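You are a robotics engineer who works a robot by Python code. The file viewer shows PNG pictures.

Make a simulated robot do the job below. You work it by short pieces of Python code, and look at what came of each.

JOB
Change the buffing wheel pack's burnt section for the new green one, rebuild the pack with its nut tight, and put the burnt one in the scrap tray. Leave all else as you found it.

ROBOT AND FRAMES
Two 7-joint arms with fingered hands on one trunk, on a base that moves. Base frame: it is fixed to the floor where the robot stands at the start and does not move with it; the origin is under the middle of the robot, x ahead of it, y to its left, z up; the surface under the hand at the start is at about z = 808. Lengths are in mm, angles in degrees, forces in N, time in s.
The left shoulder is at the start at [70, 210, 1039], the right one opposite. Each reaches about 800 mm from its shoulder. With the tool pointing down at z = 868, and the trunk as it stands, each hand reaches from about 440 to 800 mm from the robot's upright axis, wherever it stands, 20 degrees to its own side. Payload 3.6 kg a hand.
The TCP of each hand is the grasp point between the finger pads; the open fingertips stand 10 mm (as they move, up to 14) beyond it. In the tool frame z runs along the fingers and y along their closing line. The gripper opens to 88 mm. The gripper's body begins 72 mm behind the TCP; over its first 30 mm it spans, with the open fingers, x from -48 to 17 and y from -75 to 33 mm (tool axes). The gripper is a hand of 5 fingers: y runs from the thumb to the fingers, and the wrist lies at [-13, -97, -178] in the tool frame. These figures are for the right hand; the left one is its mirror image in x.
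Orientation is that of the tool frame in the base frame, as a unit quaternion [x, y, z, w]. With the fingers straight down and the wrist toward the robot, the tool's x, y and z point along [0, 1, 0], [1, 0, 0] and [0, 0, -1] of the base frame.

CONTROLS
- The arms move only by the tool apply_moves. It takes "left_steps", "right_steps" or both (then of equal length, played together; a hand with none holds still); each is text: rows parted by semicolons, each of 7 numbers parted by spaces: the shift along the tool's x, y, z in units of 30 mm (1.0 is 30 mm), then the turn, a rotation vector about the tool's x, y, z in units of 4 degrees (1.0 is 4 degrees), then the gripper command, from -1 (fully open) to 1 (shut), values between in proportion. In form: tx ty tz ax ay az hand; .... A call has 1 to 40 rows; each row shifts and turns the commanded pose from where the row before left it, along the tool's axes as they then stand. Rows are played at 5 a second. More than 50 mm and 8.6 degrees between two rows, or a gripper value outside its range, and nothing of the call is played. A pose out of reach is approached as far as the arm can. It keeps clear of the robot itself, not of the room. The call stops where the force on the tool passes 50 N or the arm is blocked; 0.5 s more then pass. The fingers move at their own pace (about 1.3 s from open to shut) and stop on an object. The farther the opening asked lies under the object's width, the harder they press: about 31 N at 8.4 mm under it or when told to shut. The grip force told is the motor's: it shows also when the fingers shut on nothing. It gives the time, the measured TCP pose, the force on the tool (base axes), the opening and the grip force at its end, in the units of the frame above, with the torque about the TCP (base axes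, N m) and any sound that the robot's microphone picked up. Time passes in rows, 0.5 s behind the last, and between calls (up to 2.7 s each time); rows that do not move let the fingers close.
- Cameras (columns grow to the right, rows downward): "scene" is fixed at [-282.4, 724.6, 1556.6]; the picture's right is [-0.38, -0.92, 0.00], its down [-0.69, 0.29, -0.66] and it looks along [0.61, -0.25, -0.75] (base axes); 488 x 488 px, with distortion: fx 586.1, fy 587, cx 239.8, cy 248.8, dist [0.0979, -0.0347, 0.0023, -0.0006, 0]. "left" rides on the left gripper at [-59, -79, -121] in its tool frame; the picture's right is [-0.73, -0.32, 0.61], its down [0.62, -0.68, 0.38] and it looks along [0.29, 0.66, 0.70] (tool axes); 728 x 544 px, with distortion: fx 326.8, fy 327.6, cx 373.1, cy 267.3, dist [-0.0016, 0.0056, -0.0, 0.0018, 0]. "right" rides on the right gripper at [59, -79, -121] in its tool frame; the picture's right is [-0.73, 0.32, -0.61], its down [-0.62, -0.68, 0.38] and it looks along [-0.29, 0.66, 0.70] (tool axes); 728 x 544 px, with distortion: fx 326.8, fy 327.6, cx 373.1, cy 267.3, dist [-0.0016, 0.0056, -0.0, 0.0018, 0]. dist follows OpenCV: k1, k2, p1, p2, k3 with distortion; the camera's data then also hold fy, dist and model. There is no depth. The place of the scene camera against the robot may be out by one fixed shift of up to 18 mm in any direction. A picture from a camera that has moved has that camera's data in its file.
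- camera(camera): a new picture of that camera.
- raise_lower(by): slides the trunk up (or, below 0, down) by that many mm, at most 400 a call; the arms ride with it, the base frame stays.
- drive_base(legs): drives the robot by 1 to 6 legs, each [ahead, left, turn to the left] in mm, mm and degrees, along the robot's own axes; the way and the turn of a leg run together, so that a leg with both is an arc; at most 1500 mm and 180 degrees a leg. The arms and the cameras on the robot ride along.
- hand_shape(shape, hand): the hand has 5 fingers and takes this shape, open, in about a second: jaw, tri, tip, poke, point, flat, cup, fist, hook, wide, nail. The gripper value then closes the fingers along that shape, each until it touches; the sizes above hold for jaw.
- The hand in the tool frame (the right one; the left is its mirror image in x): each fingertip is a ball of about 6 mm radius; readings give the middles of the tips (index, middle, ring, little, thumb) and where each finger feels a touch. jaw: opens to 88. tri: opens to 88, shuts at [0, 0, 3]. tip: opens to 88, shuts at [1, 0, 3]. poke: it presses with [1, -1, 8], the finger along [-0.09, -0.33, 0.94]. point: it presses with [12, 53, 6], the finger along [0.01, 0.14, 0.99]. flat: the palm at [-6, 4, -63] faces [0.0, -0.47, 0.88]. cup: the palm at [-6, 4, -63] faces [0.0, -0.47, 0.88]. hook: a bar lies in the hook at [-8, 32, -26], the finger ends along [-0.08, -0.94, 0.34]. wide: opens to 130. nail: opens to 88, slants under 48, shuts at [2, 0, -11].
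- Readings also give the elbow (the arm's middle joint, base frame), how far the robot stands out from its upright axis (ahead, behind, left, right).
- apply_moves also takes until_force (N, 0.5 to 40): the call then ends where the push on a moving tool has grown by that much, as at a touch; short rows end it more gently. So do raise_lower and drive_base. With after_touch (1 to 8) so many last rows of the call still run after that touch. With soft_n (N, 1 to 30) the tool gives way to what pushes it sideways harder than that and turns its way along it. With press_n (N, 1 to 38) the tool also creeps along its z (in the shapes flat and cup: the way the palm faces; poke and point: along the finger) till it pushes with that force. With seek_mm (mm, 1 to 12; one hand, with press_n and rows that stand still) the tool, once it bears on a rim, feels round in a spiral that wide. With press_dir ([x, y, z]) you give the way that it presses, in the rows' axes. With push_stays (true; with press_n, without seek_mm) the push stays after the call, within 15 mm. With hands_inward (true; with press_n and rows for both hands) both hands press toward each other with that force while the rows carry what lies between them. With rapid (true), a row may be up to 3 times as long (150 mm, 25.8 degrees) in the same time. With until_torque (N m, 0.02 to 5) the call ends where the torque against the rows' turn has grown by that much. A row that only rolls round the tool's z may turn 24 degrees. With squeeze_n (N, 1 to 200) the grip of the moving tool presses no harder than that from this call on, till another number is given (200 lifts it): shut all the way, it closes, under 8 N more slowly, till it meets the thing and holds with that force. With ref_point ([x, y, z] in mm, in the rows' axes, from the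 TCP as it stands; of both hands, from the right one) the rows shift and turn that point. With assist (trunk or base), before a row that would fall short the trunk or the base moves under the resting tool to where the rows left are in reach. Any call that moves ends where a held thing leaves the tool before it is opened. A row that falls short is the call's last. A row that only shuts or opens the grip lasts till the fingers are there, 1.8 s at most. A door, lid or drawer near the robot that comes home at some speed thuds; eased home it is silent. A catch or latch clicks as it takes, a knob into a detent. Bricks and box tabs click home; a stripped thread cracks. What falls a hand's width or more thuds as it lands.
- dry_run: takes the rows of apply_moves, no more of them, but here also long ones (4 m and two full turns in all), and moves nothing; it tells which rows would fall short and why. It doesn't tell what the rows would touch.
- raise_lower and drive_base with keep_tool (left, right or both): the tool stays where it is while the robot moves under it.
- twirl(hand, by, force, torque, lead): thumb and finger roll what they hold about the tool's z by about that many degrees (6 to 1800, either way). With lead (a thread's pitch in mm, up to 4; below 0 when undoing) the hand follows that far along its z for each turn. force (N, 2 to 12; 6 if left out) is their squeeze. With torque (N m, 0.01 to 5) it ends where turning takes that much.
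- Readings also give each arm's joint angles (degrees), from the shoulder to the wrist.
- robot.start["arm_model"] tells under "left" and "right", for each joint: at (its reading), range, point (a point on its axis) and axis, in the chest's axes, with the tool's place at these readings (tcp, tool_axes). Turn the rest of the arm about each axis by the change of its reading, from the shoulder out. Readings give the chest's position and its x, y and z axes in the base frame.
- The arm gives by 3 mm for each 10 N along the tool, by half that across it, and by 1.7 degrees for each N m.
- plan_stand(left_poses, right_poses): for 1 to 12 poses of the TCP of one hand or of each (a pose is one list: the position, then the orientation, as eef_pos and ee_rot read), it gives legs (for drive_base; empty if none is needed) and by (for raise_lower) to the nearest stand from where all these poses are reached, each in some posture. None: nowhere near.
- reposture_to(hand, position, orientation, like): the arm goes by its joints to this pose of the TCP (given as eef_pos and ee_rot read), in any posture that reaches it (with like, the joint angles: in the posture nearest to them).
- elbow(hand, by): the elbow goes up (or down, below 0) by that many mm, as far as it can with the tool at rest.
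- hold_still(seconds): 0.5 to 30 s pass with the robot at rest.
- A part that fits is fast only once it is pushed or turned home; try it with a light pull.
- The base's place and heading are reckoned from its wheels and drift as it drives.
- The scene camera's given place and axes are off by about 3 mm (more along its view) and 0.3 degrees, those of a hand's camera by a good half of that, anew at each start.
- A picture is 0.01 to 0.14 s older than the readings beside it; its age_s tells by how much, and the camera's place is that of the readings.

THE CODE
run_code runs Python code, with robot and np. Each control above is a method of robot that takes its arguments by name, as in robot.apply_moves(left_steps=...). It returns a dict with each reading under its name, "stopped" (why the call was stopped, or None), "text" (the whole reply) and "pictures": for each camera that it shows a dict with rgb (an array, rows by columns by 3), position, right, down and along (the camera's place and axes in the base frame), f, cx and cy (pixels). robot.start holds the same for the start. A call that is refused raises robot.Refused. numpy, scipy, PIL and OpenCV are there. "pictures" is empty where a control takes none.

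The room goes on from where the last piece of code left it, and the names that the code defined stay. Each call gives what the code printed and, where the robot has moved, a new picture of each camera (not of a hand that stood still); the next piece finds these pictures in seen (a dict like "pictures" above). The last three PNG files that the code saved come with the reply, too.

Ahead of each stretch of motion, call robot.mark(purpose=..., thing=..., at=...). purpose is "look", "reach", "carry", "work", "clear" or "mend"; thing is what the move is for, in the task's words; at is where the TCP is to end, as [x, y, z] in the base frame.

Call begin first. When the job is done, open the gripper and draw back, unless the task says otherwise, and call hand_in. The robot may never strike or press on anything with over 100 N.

Request:
begin()

```text
The code runs in /workdir/runs/start0.
time_s: 0.0
left_eef_pos: [342.2, 381.3, 1022.9]
left_ee_rot: [0.707, 0.707, -0.001, 0.0]
left_wrist_force: [0.1, 0.3, 0.1]
left_torque: [-0.01, -0.01, 0.02]
left_grip_width: 87.6
left_grip_force: 0.1
left_shape: jaw
left_fingertips: [[-5.2, 48.9, 1.7], [9.2, 49.3, 2.7], [23.0, 50.8, -0.4], [36.5, 47.5, -15.8], [0.6, -50.6, 0.8]]
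left_joint angles: [54.8, 118.5, -29.0, 131.3, 105.9, -66.2, 26.3]
left_elbow: [-23.3, 487.3, 1136.9]
right_eef_pos: [473.9, 10.5, 899.7]
right_ee_rot: [0.707, 0.707, -0.001, -0.001]
right_wrist_force: [-0.2, 0.0, 0.0]
right_torque: [0.02, 0.0, -0.01]
right_grip_width: 87.7
right_grip_force: 0.1
right_shape: jaw
right_fingertips: [[4.3, 48.8, 2.3], [-8.9, 49.8, 3.1], [-23.7, 49.8, 0.4], [-35.9, 47.6, -16.3], [0.0, -50.6, 0.9]]
right_joint angles: [117.9, 18.0, -110.7, 115.0, -108.5, 72.9, -78.6]
right_elbow: [337.8, -278.0, 1171.4]
trunk travel left (down, up): [-575.0, 365.0]
robot x, y, heading: [0.8, -1.0, 0.2]
stands out: [538.0, 267.0, 563.0, 341.0]
chest position: [2.6, 1.8, 1040.0]
chest axes: [[1.0, 0.0, -0.0017], [0.0, 1.0, -0.0014], [0.0017, 0.0014, 1.0]]
at 0 s; pictures: scene, right, left
```

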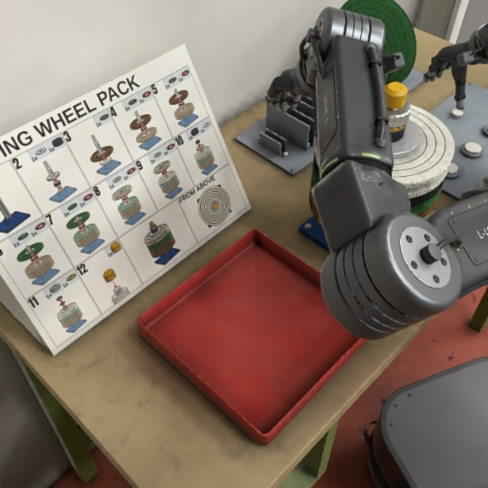

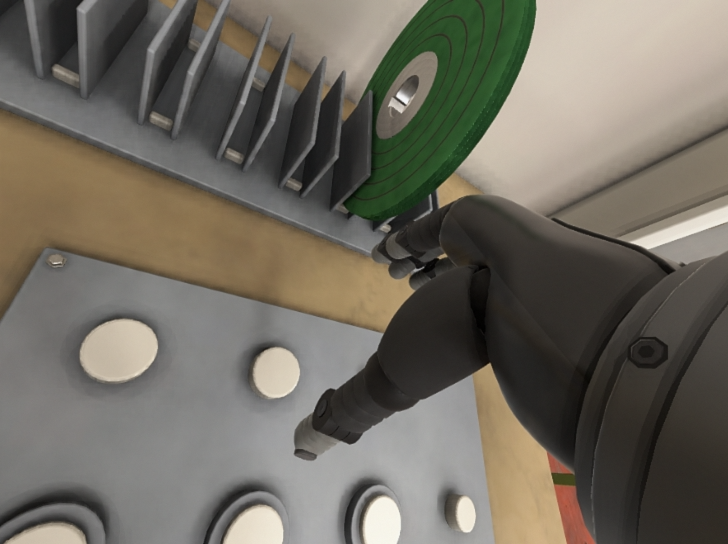

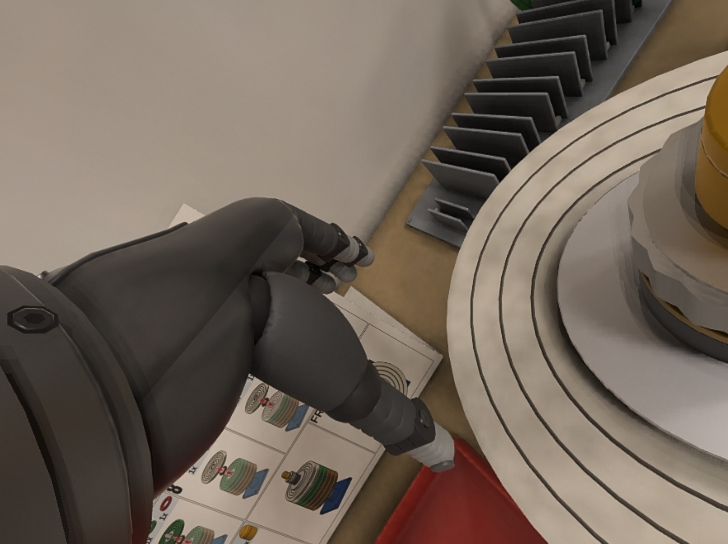

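```python
from PIL import Image
import cv2, json
print({k:(v if k not in('pictures','text') else None) for k,v in robot.start.items()})
P=robot.start['pictures']
for k,v in P.items():
    print(k,{a:(b if a!='rgb' else b.shape) for a,b in v.items()})
def crop(img,box,s,name):
    im=Image.fromarray(img).crop(box)
    im=im.resize((int(im.width*s),int(im.height*s)),Image.LANCZOS); im.save(name)
crop(P['scene']['rgb'],(0,30,260,360),4,'a.png')
crop(P['scene']['rgb'],(230,0,488,260),4,'b.png')
```

```text
{'stopped': None, 'text': None, 'time_s': 0.0, 'left_eef_pos': [342.2, 381.3, 1022.9], 'left_ee_rot': [0.707, 0.707, -0.001, 0.0], 'left_wrist_force': [0.1, 0.3, 0.1], 'left_torque': [-0.01, -0.01, 0.02], 'left_grip_width': 87.6, 'left_grip_force': 0.1, 'left_shape': 'jaw', 'left_fingertips': [[-5.2, 48.9, 1.7], [9.2, 49.3, 2.7], [23.0, 50.8, -0.4], [36.5, 47.5, -15.8], [0.6, -50.6, 0.8]], 'left_joint angles': [54.8, 118.5, -29.0, 131.3, 105.9, -66.2, 26.3], 'left_elbow': [-23.3, 487.3, 1136.9], 'right_eef_pos': [473.9, 10.5, 899.7], 'right_ee_rot': [0.707, 0.707, -0.001, -0.001], 'right_wrist_force': [-0.2, 0.0, 0.0], 'right_torque': [0.02, 0.0, -0.01], 'right_grip_width': 87.7, 'right_grip_force': 0.1, 'right_shape': 'jaw', 'right_fingertips': [[4.3, 48.8, 2.3], [-8.9, 49.8, 3.1], [-23.7, 49.8, 0.4], [-35.9, 47.6, -16.3], [0.0, -50.6, 0.9]], 'right_joint angles': [117.9, 18.0, -110.7, 115.0, -108.5, 72.9, -78.6], 'right_elbow': [337.8, -278.0, 1171.4], 'trunk travel left (down, up)': [-575.0, 365.0], 'robot x, y, heading': [0.8, -1.0, 0.2], 'stands out': [538.0, 267.0, 563.0, 341.0], 'chest position': [2.6, 1.8, 1040.0], 'chest axes': [[1.0, 0.0, -0.0017], [0.0, 1.0, -0.0014], [0.0017, 0.0014, 1.0]], 'pictures': None, 'arm_model': {'left': {'at': [54.83, 118.54, -28.96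, 131.27, 105.92, -66.2, 26.3], 'range': [[-66.0, 170.0], [-23.0, 147.0], [-147.0, 147.0], [2.0, 144.0], [-164.0, 164.0], [-81.0, 81.0], [-172.0, 172.0]], 'point': [[68.2, 140.9, 0.5], [68.2, 208.9, 0.5], [32.2, 289.7, 25.9], [-27.0, 484.9, 98.9], [64.4, 470.8, 130.1], [242.1, 390.4, 164.3], [275.3, 390.5, 120.5]], 'axis': [[0.0, -1.0, -0.0014], [0.5746, -0.0011, 0.8185], [0.3911, -0.8781, -0.2758], [0.3509, 0.4193, -0.8373], [-0.8974, 0.4058, -0.1729], [-0.3533, -0.896, -0.2691], [-0.6038, -0.0013, 0.7972]], 'slides': [False, False, False, False, False, False, False], 'tcp': [339.4, 378.1, -13.3], 'tool_axes': [[0.0001, 1.0, 0.0018], [1.0, -0.0001, 0.0025], [0.0025, 0.0018, -1.0]]}, 'right': {'at': [117.93, 17.97, -110.72, 114.99, -108.51, 72.86, -78.56], 'range': [[-66.0, 170.0], [-23.0, 147.0], [-147.0, 147.0], [2.0, 144.0], [-164.0, 164.0], [-81.0, 81.0], [-172.0, 172.0]], 'point': [[68.2, -143.8, 0.1], [68.2, -211.7, 0.0], [145.5, -240.2, 41.1], [338.0, -280.6, 131.9], [367.9, -190.5, 109.1], [373.2, -4.9, 40.2], [406.4, -4.8, -3.6]], 'axis': [[0.0, -1.0, -0.0014], [0.4699, 0.0012, -0.8827], [0.8397, -0.3091, 0.4465], [-0.3432, 0.3353, 0.8774], [0.0269, 0.9372, -0.3476], [-0.7814, -0.1972, -0.5921], [0.6037, 0.0014, -0.7972]], 'slides': [False, False, False, False, False, False, False], 'tcp': [470.5, 8.0, -137.3], 'tool_axes': [[0.0, 1.0, 0.0017], [1.0, 0.0, 0.0024], [0.0024, 0.0017, -1.0]]}}}
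scene {'position': array([-282.4,  724.6, 1556.6]), 'right': array([-0.3833, -0.9236,  0.    ]), 'down': array([-0.6924,  0.2874, -0.6618]), 'along': array([ 0.6112, -0.2537, -0.7497]), 'f': 586.1, 'cx': 239.8, 'cy': 248.8, 'fy': 587.0, 'dist': array([ 0.0979, -0.0347,  0.0023, -0.0006,  0.    ]), 'model': 'radial', 'age_s': 0.081, 'rgb': (488, 488, 3)}
right {'position': array([ 394.9,   69.1, 1021.2]), 'right': array([ 0.3229, -0.725 ,  0.6084]), 'down': array([-0.6817, -0.6241, -0.3818]), 'along': array([ 0.6565, -0.2914, -0.6957]), 'f': 326.8, 'cx': 373.1, 'cy': 267.3, 'fy': 327.6, 'dist': array([-0.0016,  0.0056, -0.    ,  0.0018,  0.    ]), 'model': 'radial', 'age_s': 0.033, 'rgb': (544, 728, 3)}
left {'position': array([ 265. ,  323.4, 1143.6]), 'right': array([-0.323 , -0.7265, -0.6065]), 'down': array([-0.6824,  0.6228, -0.3827]), 'along': array([ 0.6557,  0.2903, -0.697 ]), 'f': 326.8, 'cx': 373.1, 'cy': 267.3, 'fy': 327.6, 'dist': array([-0.0016,  0.0056, -0.    ,  0.0018,  0.    ]), 'model': 'radial', 'age_s': 0.014, 'rgb': (544, 728, 3)}
at 0 s; pictures: a.png, b.png
```

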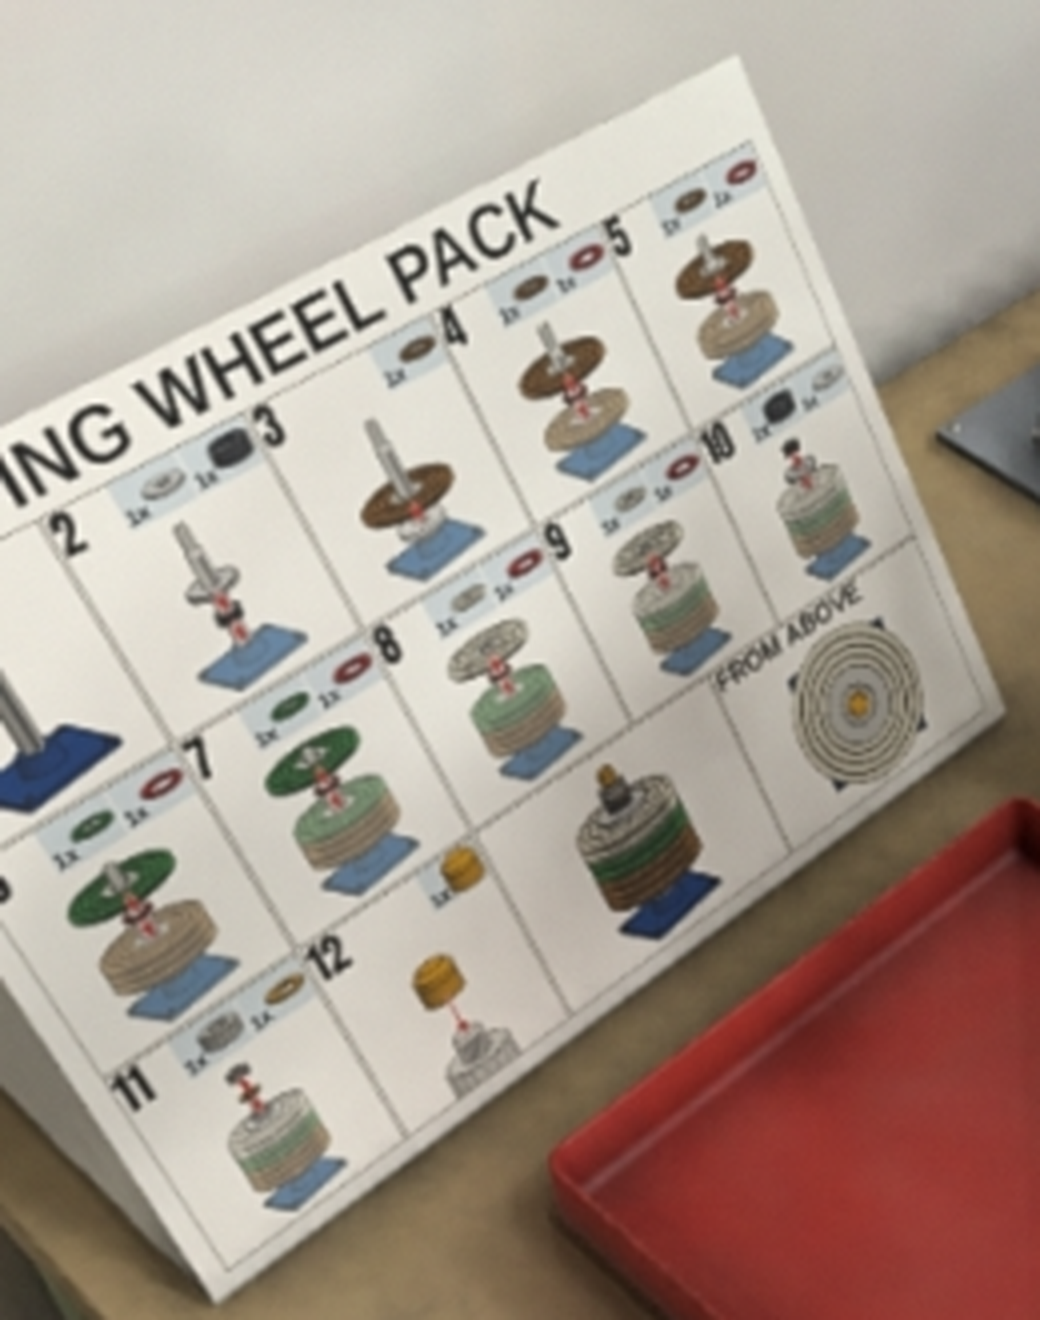

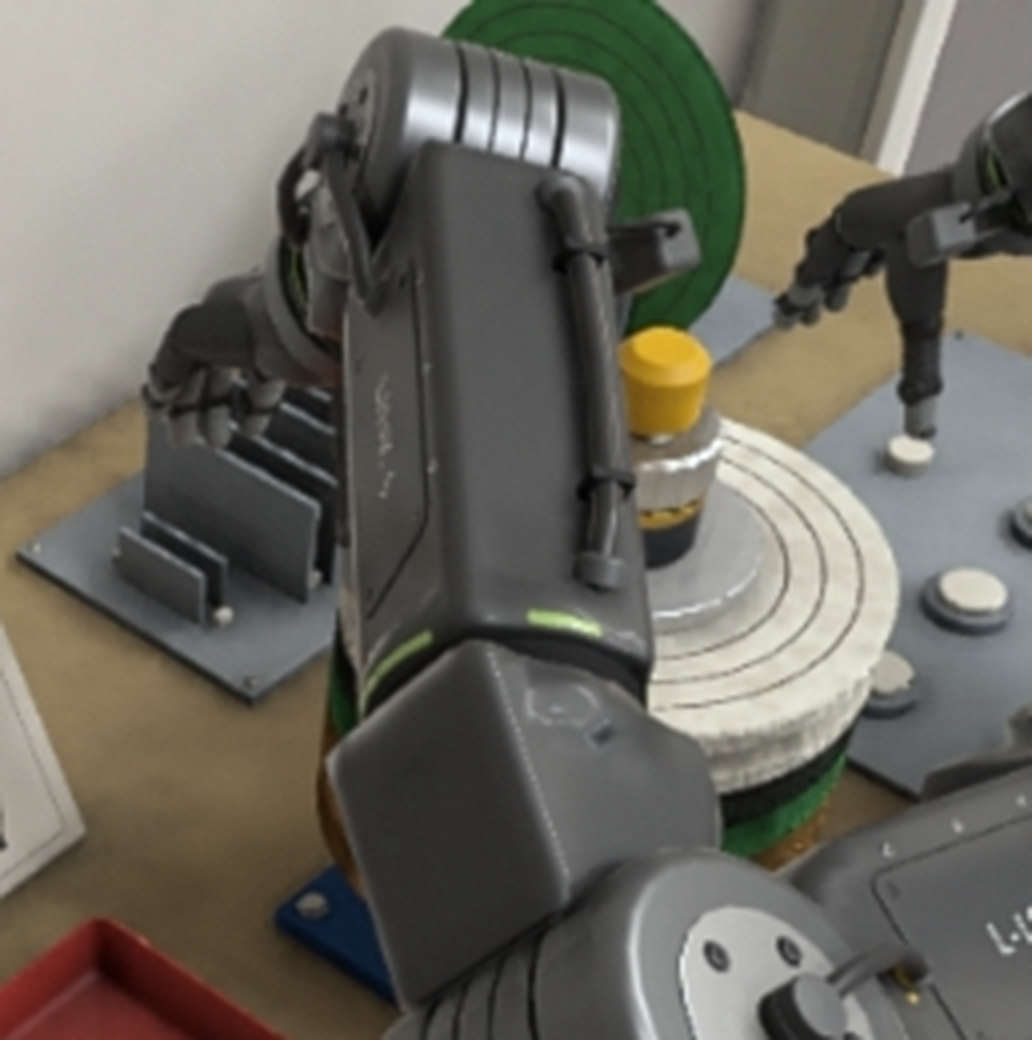

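```python
from scipy.spatial.transform import Rotation as R
def ray(c,u,v):
    K=np.array([[c['f'],0,c['cx']],[0,c['fy'],c['cy']],[0,0,1]])
    p=cv2.undistortPoints(np.array([[[u,v]]],float),K,np.array(c['dist'],float))[0,0]
    d=c['right']*p[0]+c['down']*p[1]+c['along']
    return np.array(c['position'],float), d/np.linalg.norm(d)
def onz(c,u,v,z):
    o,d=ray(c,u,v); return o+d*(z-o[2])/d[2]
def proj(c,X):
    X=np.atleast_2d(np.array(X,float))-c['position']
    Y=np.stack([X@c['right'],X@c['down'],X@c['along']],1)
    K=np.array([[c['f'],0,c['cx']],[0,c['fy'],c['cy']],[0,0,1]])
    return cv2.projectPoints(Y,np.zeros(3),np.zeros(3),K,np.array(c['dist'],float))[0][:,0]
def tri(*obs):
    A=np.zeros((3,3));b=np.zeros(3);rs=[]
    for c,u,v in obs:
        o,d=ray(c,u,v);M=np.eye(3)-np.outer(d,d);A+=M;b+=M@o;rs.append((o,M))
    X=np.linalg.solve(A,b)
    return X,[round(float(np.linalg.norm(M@(X-o))),1) for o,M in rs]
np.set_printoptions(precision=1,suppress=True,linewidth=150)
S0,R0,L0=P['scene'],P['right'],P['left']
crop(R0['rgb'],(0,0,728,544),2,'a.png')
crop(L0['rgb'],(0,0,728,544),2,'b.png')
crop(L0['rgb'],(130,340,460,544),4,'c.png')
for n,(u,v) in dict(tray1=(254,230),tray2=(137,322),tray3=(264,438),blue=(299,228),rackc=(235,139),rackc2=(293,175),plc=(469,83),plc2=(459,199)).items(): print(n,onz(S0,u,v,808 if 'tray' not in n else 830))
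print(onz(R0,50,248,812),onz(L0,405,226,812))
```

```text
tray1 [340.1 440.1 830. ]
tray2 [235.  674.9 830. ]
tray3 [  1.3 573.4 830. ]
blue [333.  356.5 808. ]
rackc [606.6 366.2 808. ]
rackc2 [462.6 305.2 808. ]
plc [ 586. -186.  808.]
plc2 [286.9  56.8 808. ]
[456.7 145.1 812. ] [597.7 389.4 812. ]
at 0 s; pictures: a.png, b.png, c.png
```

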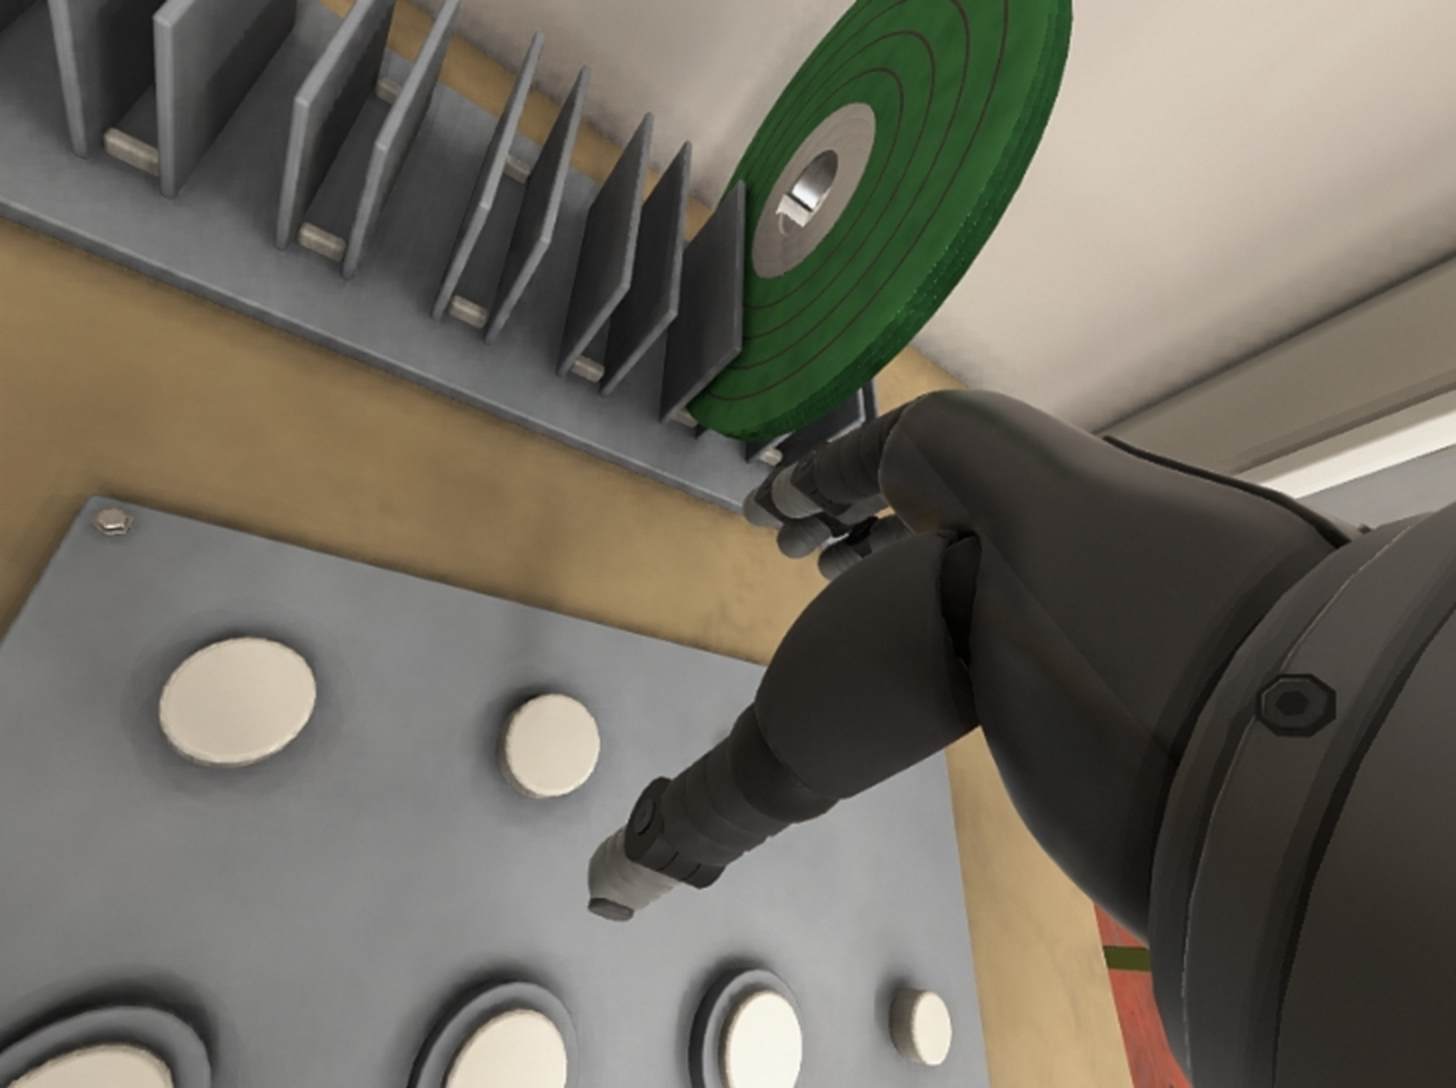

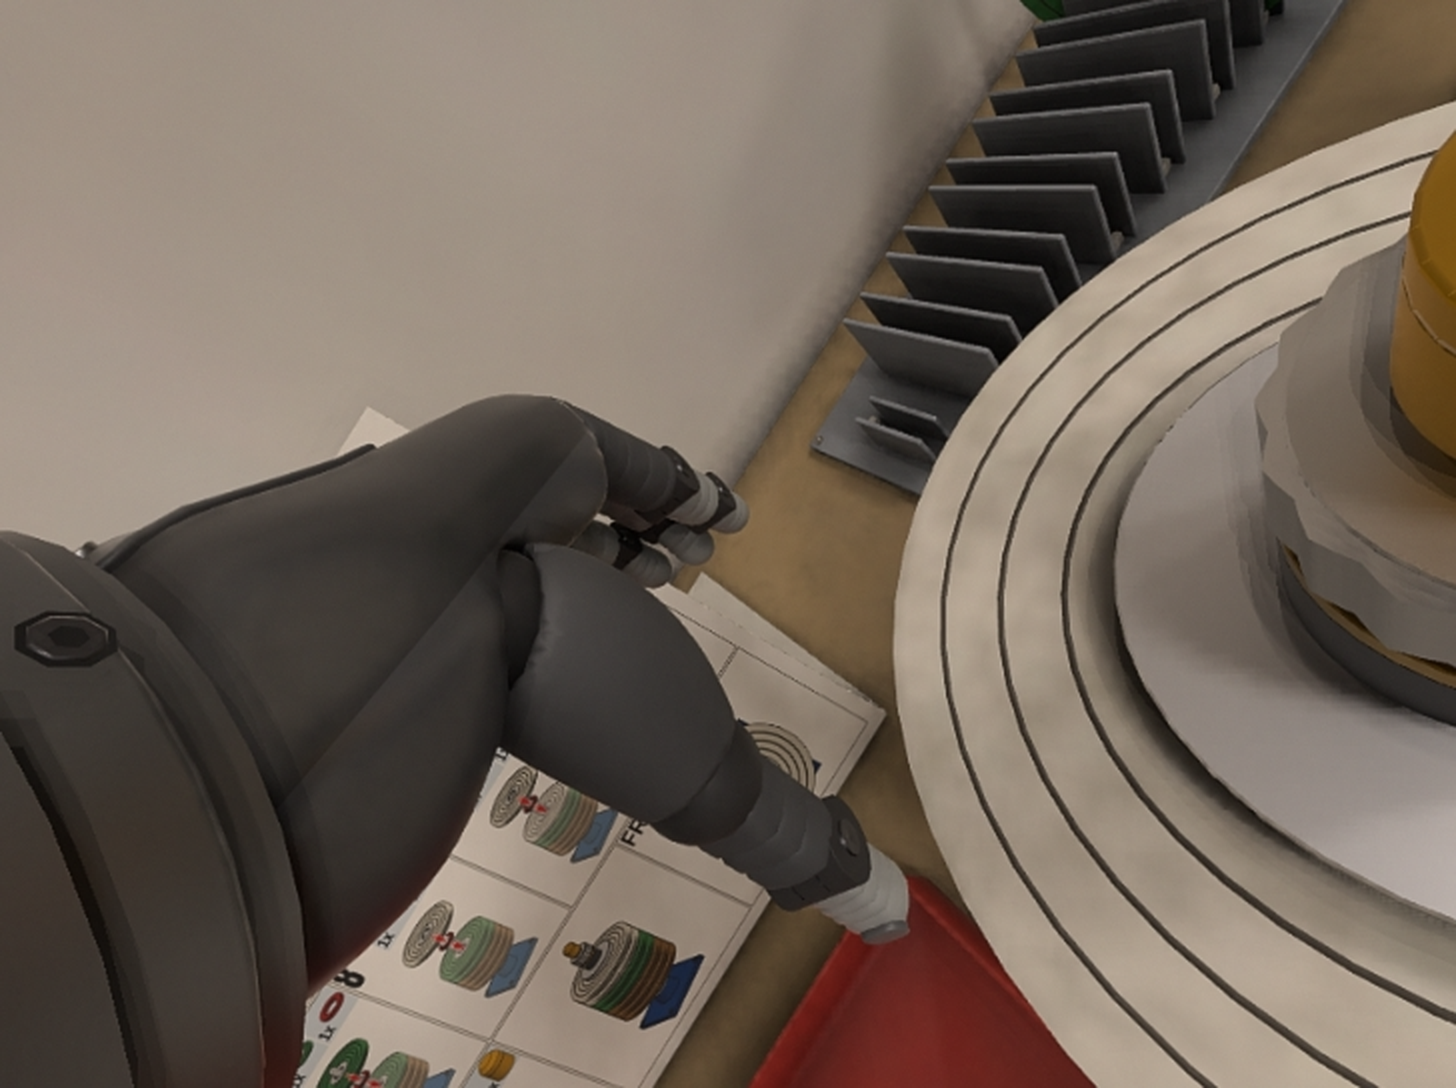

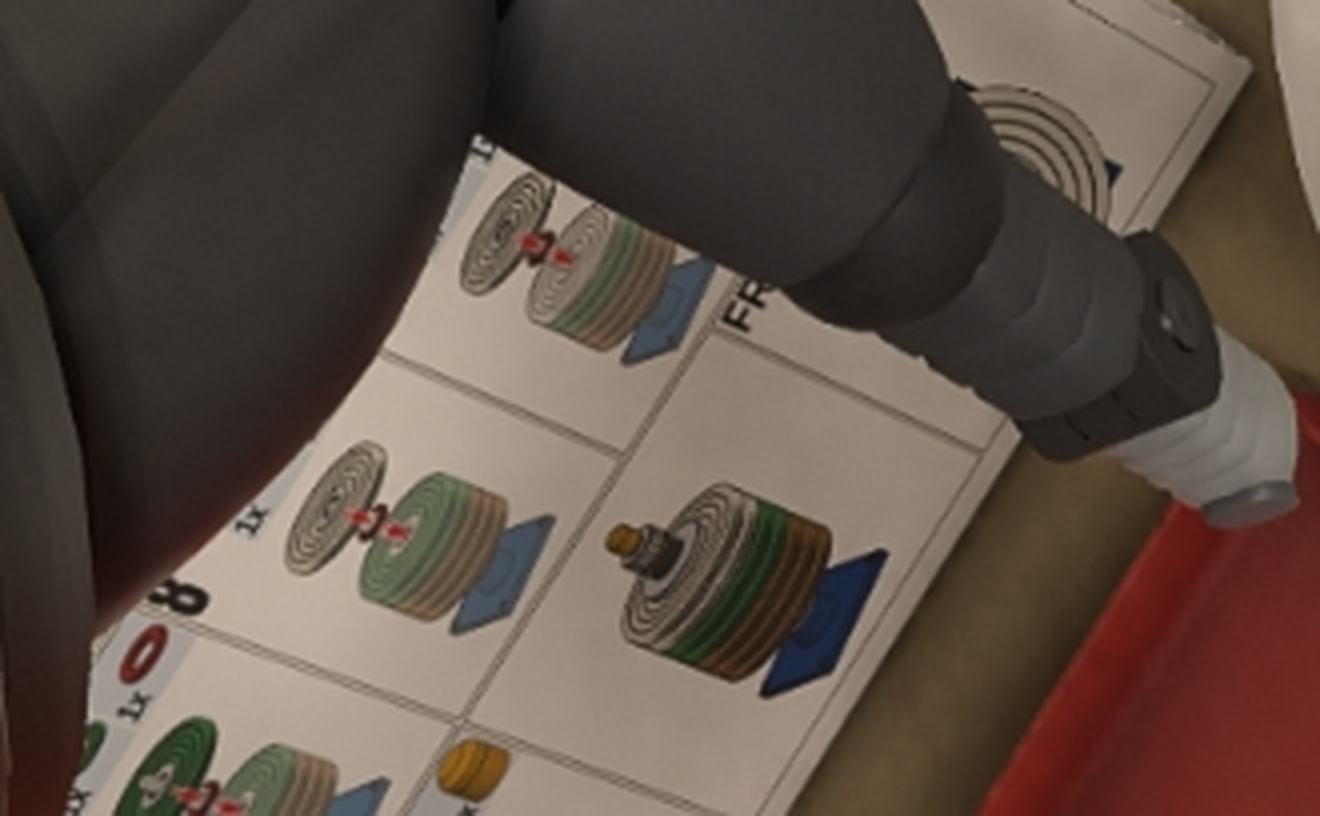

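```python
from scipy.optimize import least_squares
def fitcirc(obs,x0,fixz=None,fixr=None):
    def res(p):
        z=p[2] if fixz is None else fixz; r=p[3] if fixr is None else fixr
        o=[]
        for c,pts in obs:
            for u,v in pts:
                X=onz(c,u,v,z); o.append(np.hypot(X[0]-p[0],X[1]-p[1])-r)
        o+= [1e-4*(p[2]-x0[2]),1e-4*(p[3]-x0[3])]
        return o
    s=least_squares(res,x0); return s.x,np.round(s.fun[:-2],1)
Lw=np.array([(1456,102),(1300,152),(1150,226),(1020,343),(930,478),(895,610),(905,760),(960,920),(1060,1080)])/2
Sw=np.array([(720,417),(790,442),(860,500),(897,580),(880,655),(800,715),(700,735)])/4+[230,0]
print(fitcirc([(L0,Lw),(S0,Sw)],[300,250,1000,100]))
for z in (980,1000,1020,1040): print(z,fitcirc([(L0,Lw)],[300,250,1000,100],fixz=z)[0],fitcirc([(S0,Sw)],[300,250,1000,100],fixz=z)[0])
print(tri((S0,235,139),(L0,405,226)))
for z in (1040,1060,1080,1100): print(onz(S0,230+665/4,347/4,z))
```

```text
(array([ 270.3,  271.7, 1022.4,   99. ]), array([-7.8, -2.7,  2. ,  2.5,  3.3,  2.6,  0.7, -1.3, -3.8, -0.2,  2.8,  1. ,  0.2,  1.2,  0.9, -1.3]))
980 [ 288.   265.1 1000.   119.2] [ 313.7  233.6 1000.   106.1]
1000 [ 285.2  272.3 1000.   104.7] [ 293.   250.6 1000.   102.4]
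1020 [ 282.4  279.4 1000.    90.1] [ 272.4  267.7 1000.    98.8]
1040 [ 279.6  286.5 1000.    75.5] [ 251.7  284.7 1000.    95.1]
(array([565.4, 383. , 843.4]), [0.6, 0.6])
[ 352.5  201.6 1040. ]
[ 327.9  221.9 1060. ]
[ 303.3  242.1 1080. ]
[ 278.8  262.4 1100. ]
at 0 s; pictures: none, as the robot has not moved
```

```python
def ortho(c,z,xr=(-100,900),yr=(-400,800),s=1.0,grid=100):
    xs=np.arange(xr[1],xr[0],-1/s); ys=np.arange(yr[1],yr[0],-1/s)
    Y,X=np.meshgrid(ys,xs)
    Q=np.stack([X,Y,np.full_like(X,z)],-1)-c['position']
    d=Q@c['along']; x=Q@c['right']/d; y=Q@c['down']/d
    k1,k2,p1,p2,_=c['dist']; r2=x*x+y*y; f=1+k1*r2+k2*r2*r2
    u=c['f']*(x*f+2*p1*x*y+p2*(r2+2*x*x))+c['cx']; v=c['fy']*(y*f+p1*(r2+2*y*y)+2*p2*x*y)+c['cy']
    u[(d<=0)|(r2>2.5)]=-10
    im=cv2.remap(np.ascontiguousarray(c['rgb']),u.astype(np.float32),v.astype(np.float32),cv2.INTER_CUBIC)
    if grid:
        for gx in range(int(np.ceil(xr[0]/grid))*grid,int(xr[1])+1,grid):
            r=int(round((xr[1]-gx)*s)); ov=im.copy(); cv2.line(ov,(0,r),(im.shape[1],r),(0,255,255),1); im=cv2.addWeighted(ov,.35,im,.65,0); cv2.putText(im,str(gx),(2,r-2),0,0.45,(255,255,0),1)
        for gy in range(int(np.ceil(yr[0]/grid))*grid,int(yr[1])+1,grid):
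            r=int(round((yr[1]-gy)*s)); ov=im.copy(); cv2.line(ov,(r,0),(r,im.shape[0]),(0,255,255),1); im=cv2.addWeighted(ov,.35,im,.65,0); cv2.putText(im,str(gy),(r+2,12),0,0.45,(255,255,0),1)
    return im
def sv(im,n): Image.fromarray(im).save(n)
sv(ortho(S0,808,(-200,1000),(-500,900),0.9),'a.png');sv(ortho(R0,812,(200,900),(-400,400),1.4),'b.png');sv(ortho(L0,812,(100,900),(-200,800),1.2),'c.png')
```

```text
at 0 s; pictures: a.png, b.png, c.png
```

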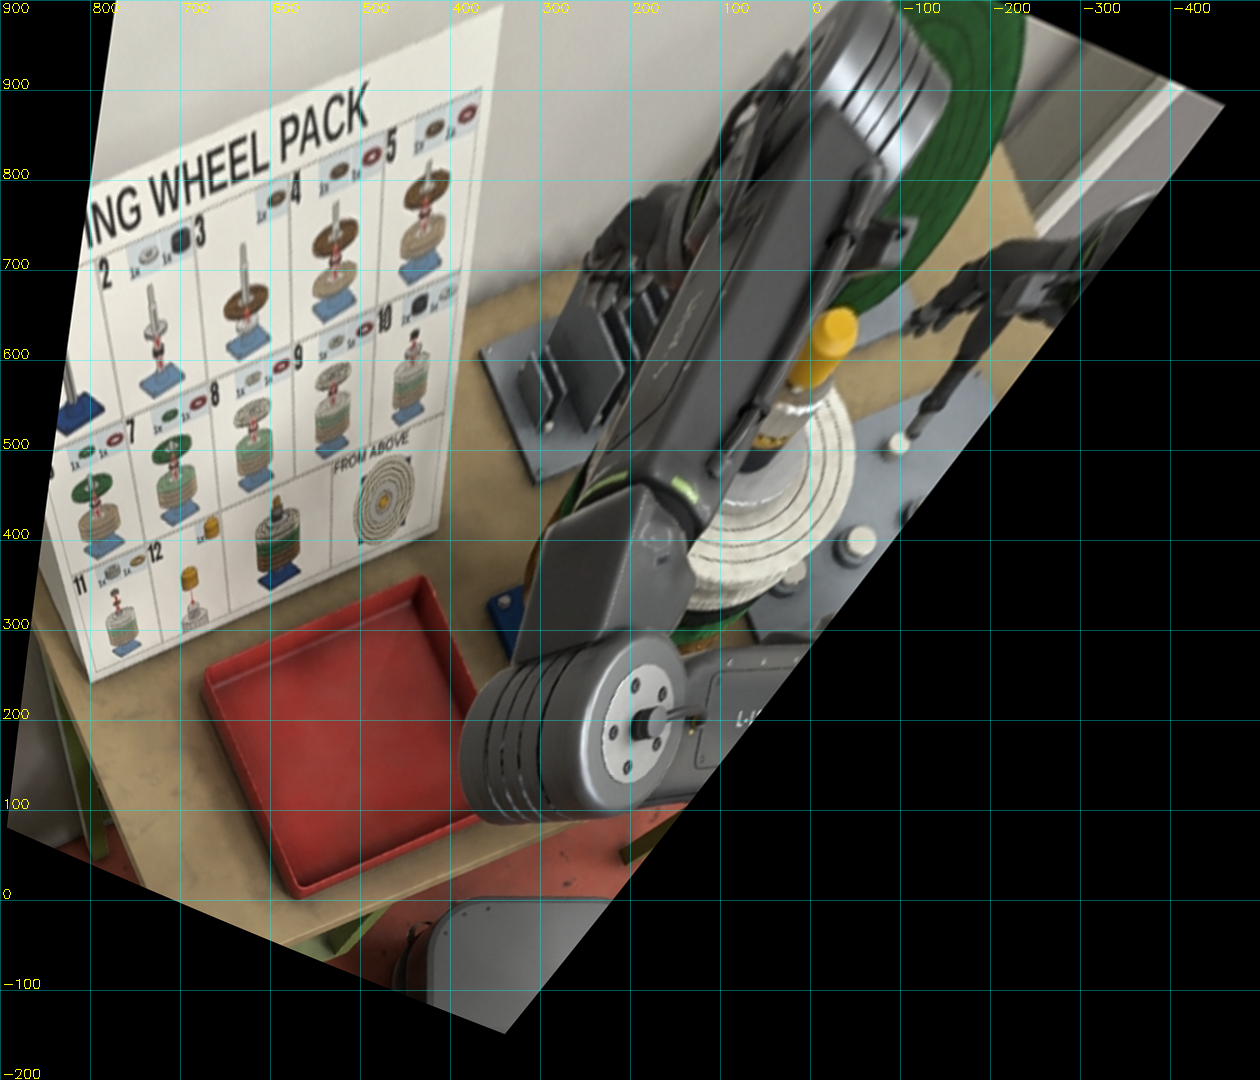

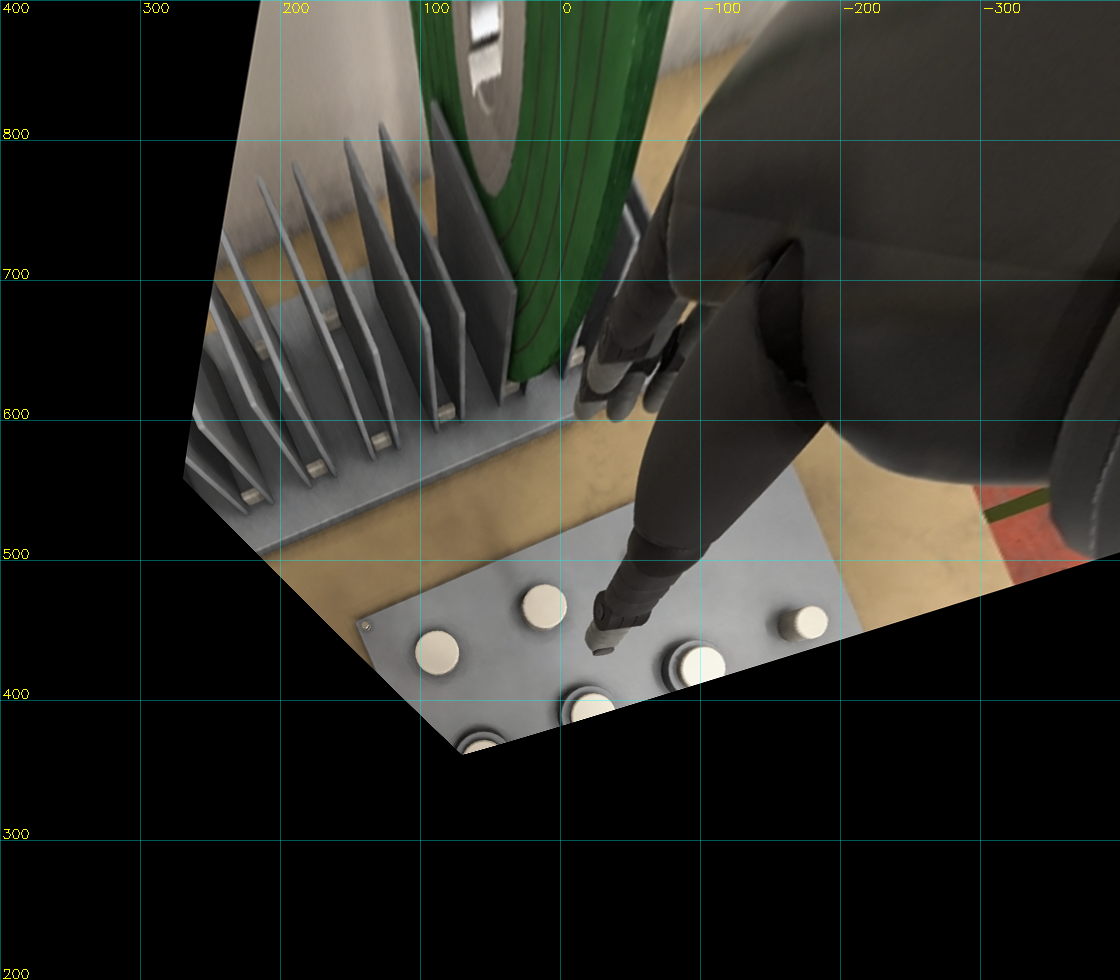

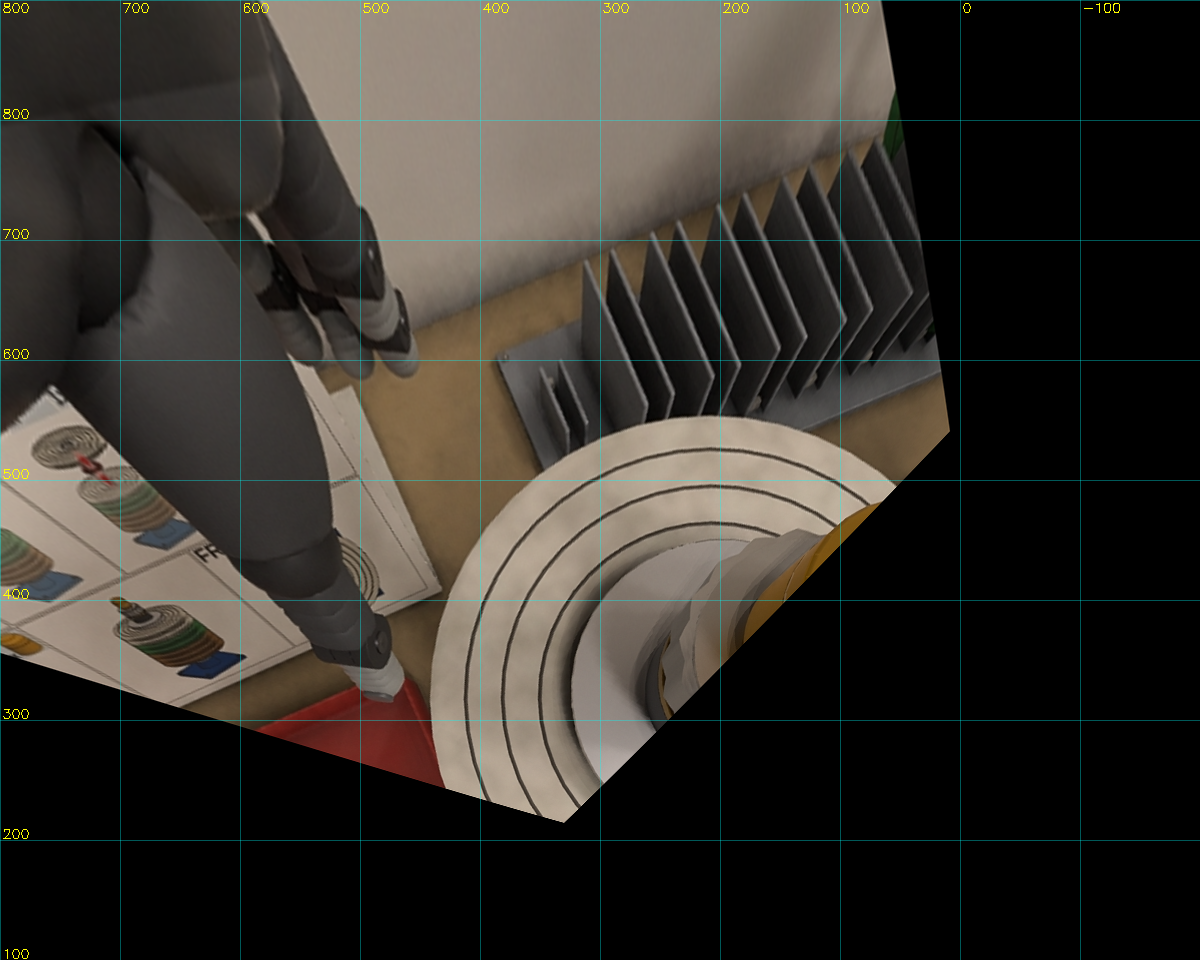

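```python
AM=robot.start['arm_model']
def fk(side,q,full=False):
    m=AM[side]; Rm=np.eye(3); t=np.zeros(3); pts=[]; axs=[]
    for i in range(7):
        p=np.array(m['point'][i]); a=np.array(m['axis'][i]); a=a/np.linalg.norm(a)
        pts.append(Rm@p+t); axs.append(Rm@a)
        Ri=R.from_rotvec(a*np.radians(q[i]-m['at'][i])).as_matrix()
        t=t+Rm@(p-Ri@p); Rm=Rm@Ri
    T=Rm@np.array(m['tcp'])+t; A=Rm@np.array(m['tool_axes']).T
    return (T,A,np.array(pts),np.array(axs)) if full else (T,A)
def ik(side,pos,Rt,q0,it=80,margin=3):
    lo=np.array(AM[side]['range'])[:,0]+margin; hi=np.array(AM[side]['range'])[:,1]-margin
    q=np.clip(np.array(q0,float),lo,hi)
    for k in range(it):
        T,A,pts,axs=fk(side,q,True)
        e=np.r_[(pos-T),200*R.from_matrix(Rt@A.T).as_rotvec()]
        if np.linalg.norm(e)<0.5: return q,np.linalg.norm(e)
        J=np.vstack([np.cross(axs,T-pts).T,200*axs.T]); free=np.ones(7,bool)
        for _ in range(3):
            Jf=J*free; dq=np.degrees(Jf.T@np.linalg.solve(Jf@Jf.T+100*np.eye(6),e))
            bad=((q+dq<lo)&(q<=lo+1e-6))|((q+dq>hi)&(q>=hi-1e-6))
            if not (bad&free).any(): break
            free&=~bad
        dq*=min(1,20/(np.abs(dq).max()+1e-9)); q=np.clip(q+dq,lo,hi)
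    return q,np.linalg.norm(e)
st=robot.start
for s in('left','right'):
    T,A,pts,axs=fk(s,st[s+'_joint angles'],True); print(s,T+st['chest position'],pts+st['chest position'])
# scene shift from common features
feat=[((230+37/4,549/4),(L0,409.5,220),812),((230+910/4,450/4),(R0,None,None),0)]
print('rack bolt',onz(S0,230+37/4,549/4,816),onz(L0,409.5,220,816))
for z in (820,825,830,835):
    print(z,'ped',onz(S0,230+910/4,450/4,z),onz(R0,461.5,513.5,z),onz(R0,381,521,z),'|',onz(S0,230+972/4,590/4,z),onz(R0,275,372,z),'|',onz(S0,230+885/4,672/4,z),onz(R0,119,350,z))
Rr=R.from_quat(st['right_ee_rot']).as_matrix()
tips=np.array(st['right_fingertips'])@Rr.T+st['right_eef_pos']; print(proj(S0,tips))
Rl=R.from_quat(st['left_ee_rot']).as_matrix()
tipl=np.array(st['left_fingertips'])@Rl.T+st['left_eef_pos']; print(proj(S0,tipl))
def show(c,name,box=None,s=3,pts=None,circs=None):
    im=c['rgb']; box=box or (0,0,im.shape[1],im.shape[0])
    a=np.array(Image.fromarray(im).crop(box).resize((int((box[2]-box[0])*s),int((box[3]-box[1])*s)),Image.LANCZOS))
    f=lambda p:(int(round((p[0]+.5-box[0])*s-.5)),int(round((p[1]+.5-box[1])*s-.5)))
    if pts is not None:
        for p in proj(c,pts): cv2.drawMarker(a,f(p),(255,0,255),cv2.MARKER_CROSS,10,1)
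    for (x,y,z,r) in circs or []:
        t=np.linspace(0,2*np.pi,73); Q=np.c_[x+r*np.cos(t),y+r*np.sin(t),np.full(73,z)]
        Q=Q[(Q-c['position'])@c['along']>20]
        if len(Q):
            for p in proj(c,Q):
                if np.abs(p).max()<5000: cv2.circle(a,f(p),1,(255,0,255),-1)
    sv(a,name)
show(S0,'a.png',(400,40,488,200),8,tips); show(S0,'b.png',(230,60,330,190),8,tipl)
```

```text
left [ 342.   379.7 1026.2] [[  70.8  142.7 1040.5]
 [  70.8  210.7 1040.5]
 [  34.9  291.5 1065.9]
 [ -24.2  486.8 1138.8]
 [  67.2  472.6 1169.9]
 [ 244.9  392.1 1203.9]
 [ 278.1  392.2 1160.1]]
right [473.    9.6 902.6] [[  70.8 -142.  1040.1]
 [  70.8 -209.9 1040. ]
 [ 148.1 -238.4 1081.1]
 [ 340.6 -279.  1171.8]
 [ 370.5 -188.8 1149. ]
 [ 375.8   -3.2 1080.2]
 [ 409.    -3.1 1036.3]]
rack bolt [599.  359.9 816. ] [596.8 378.6 816. ]
820 ped [493.  -85.1 820. ] [ 452.  -165.5  820. ] [423.  -93.8 820. ] | [387.1 -44.  820. ] [463.5  14.2 820. ] | [353.1  29.8 820. ] [431.8  87.6 820. ]
825 ped [487.7 -79.6 825. ] [ 450.5 -159.6  825. ] [422.3 -89.7 825. ] | [382.5 -38.8 825. ] [461.8  15.6 825. ] | [348.7  34.5 825. ] [430.9  87.1 825. ]
830 ped [482.4 -74.1 830. ] [ 449.1 -153.8  830. ] [421.6 -85.7 830. ] | [378.  -33.6 830. ] [460.1  17.  830. ] | [344.4  39.3 830. ] [430.   86.6 830. ]
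835 ped [477.2 -68.6 835. ] [ 447.7 -148.   835. ] [420.9 -81.6 835. ] | [373.5 -28.4 835. ] [458.4  18.3 835. ] | [340.1  44.  835. ] [429.1  86.2 835. ]
[[416.5  83.2]
 [421.9  81.7]
 [428.7  78.8]
 [436.9  70.3]
 [449.1 109.7]]
[[281.4 110.1]
 [272.7 112.7]
 [264.1 112.6]
 [257.  107.2]
 [307.5 149. ]]
at 0 s; pictures: a.png, b.png
```

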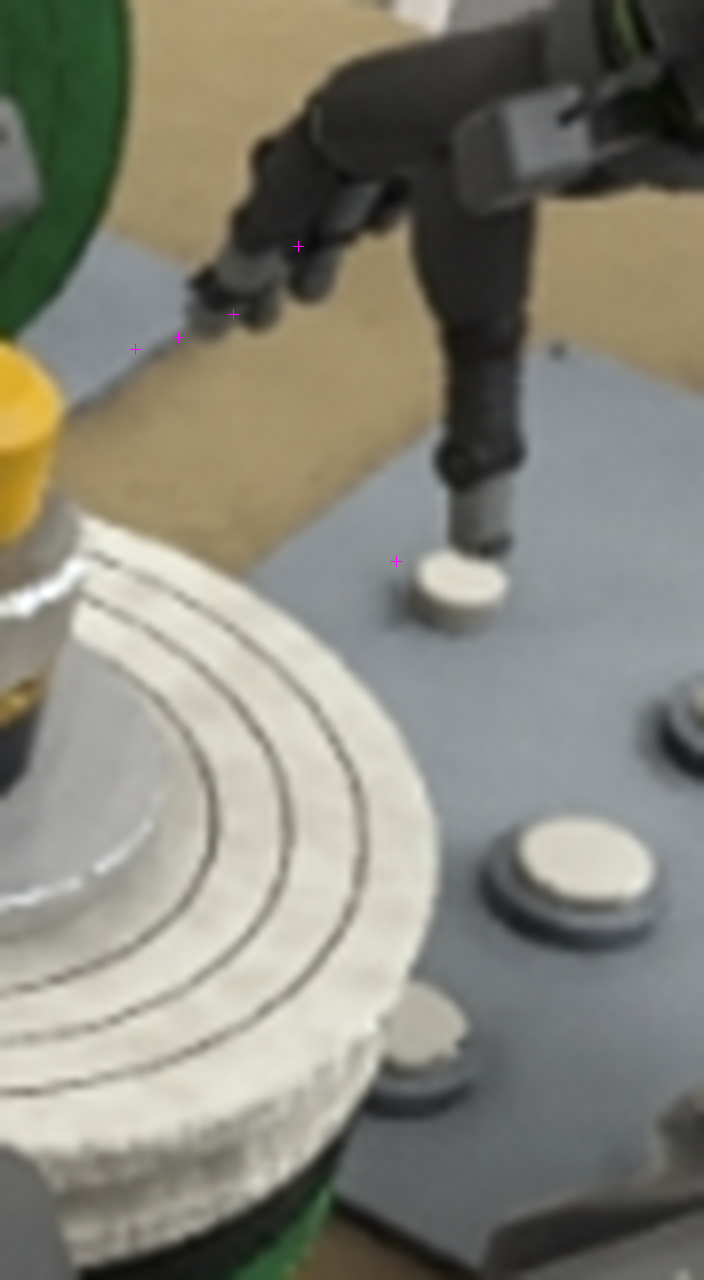

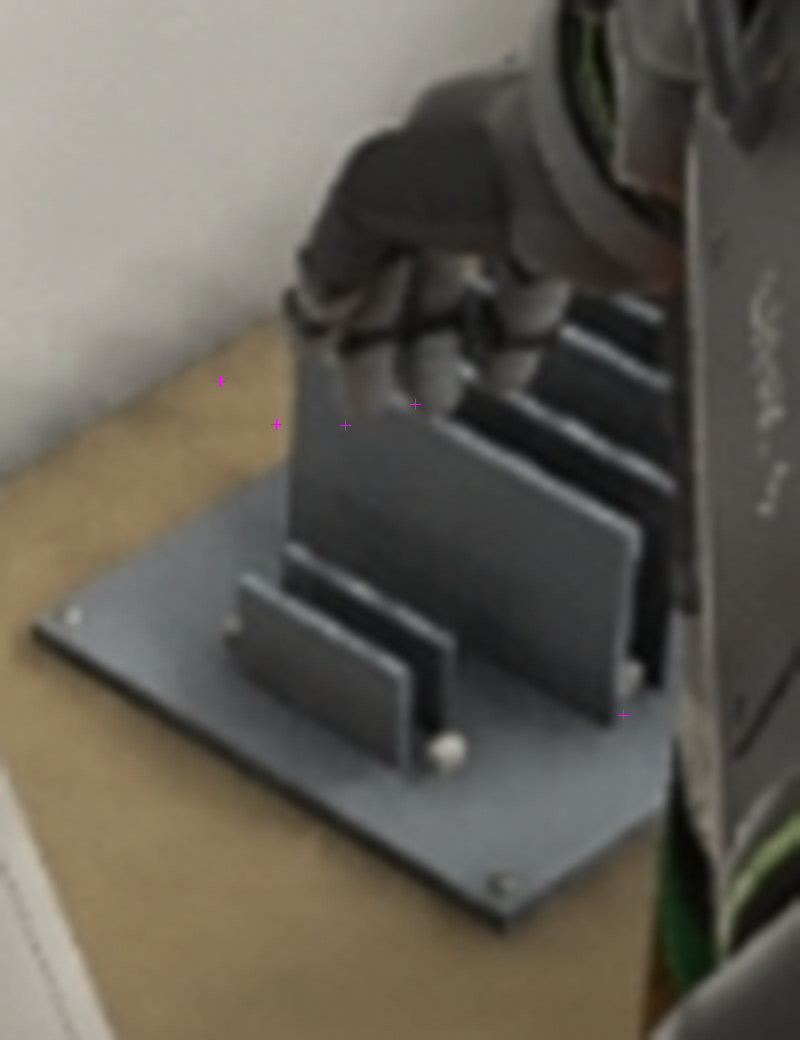

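```python
X=np.array([tips[4],tips[0],tipl[2],tipl[1],tipl[3],[596.8,378.6,816]]); U=np.array([(459.5,105.1),(425.3,79),(275.5,108.6),(283.8,108.8),(268.3,103.3),(230+74/8-.5,60+614/8-.5)])
def sc(c,d=None):
    c=dict(c); c['position']=np.array(c['position'])+(DS if d is None else d); return c
s=least_squares(lambda d:np.r_[(proj(sc(S0,d),X)-U).ravel(),0.05*d],np.zeros(3)); DS=s.x; print(DS,s.fun)
S0c=sc(S0)
Lw=np.array([(1456,102),(1300,152),(1150,226),(1020,343),(930,478),(895,610),(905,760),(960,920),(1060,1080)])/2
print(fitcirc([(L0,Lw[1:]),(S0c,Sw)],[300,250,1000,100]))
show(L0,'a.png',(364,0,728,544),2.5,circs=[(288,272,1000,100),(288,272,1000,50)])
show(S0c,'b.png',(300,60,488,260),6,circs=[(288,272,1000,100),(288,272,1000,50)],pts=[(288,272,z) for z in range(1000,1120,20)])
```

```text
[ 5.6 15.5 -7.4] [-0.4  0.8  0.5  0.5 -0.4 -0.4 -0.1 -0.5 -0.1 -0.6  0.5  0.7  0.3  0.8 -0.4]
(array([ 286.6,  275. , 1004.1,  100.1]), array([ 1.1,  2.5, -0.6, -1.4, -1.4, -0.9,  0.6,  1.6, -1.2,  1.3, -0.9, -1.6,  0.1,  1. , -0.3]))
at 0 s; pictures: a.png, b.png
```

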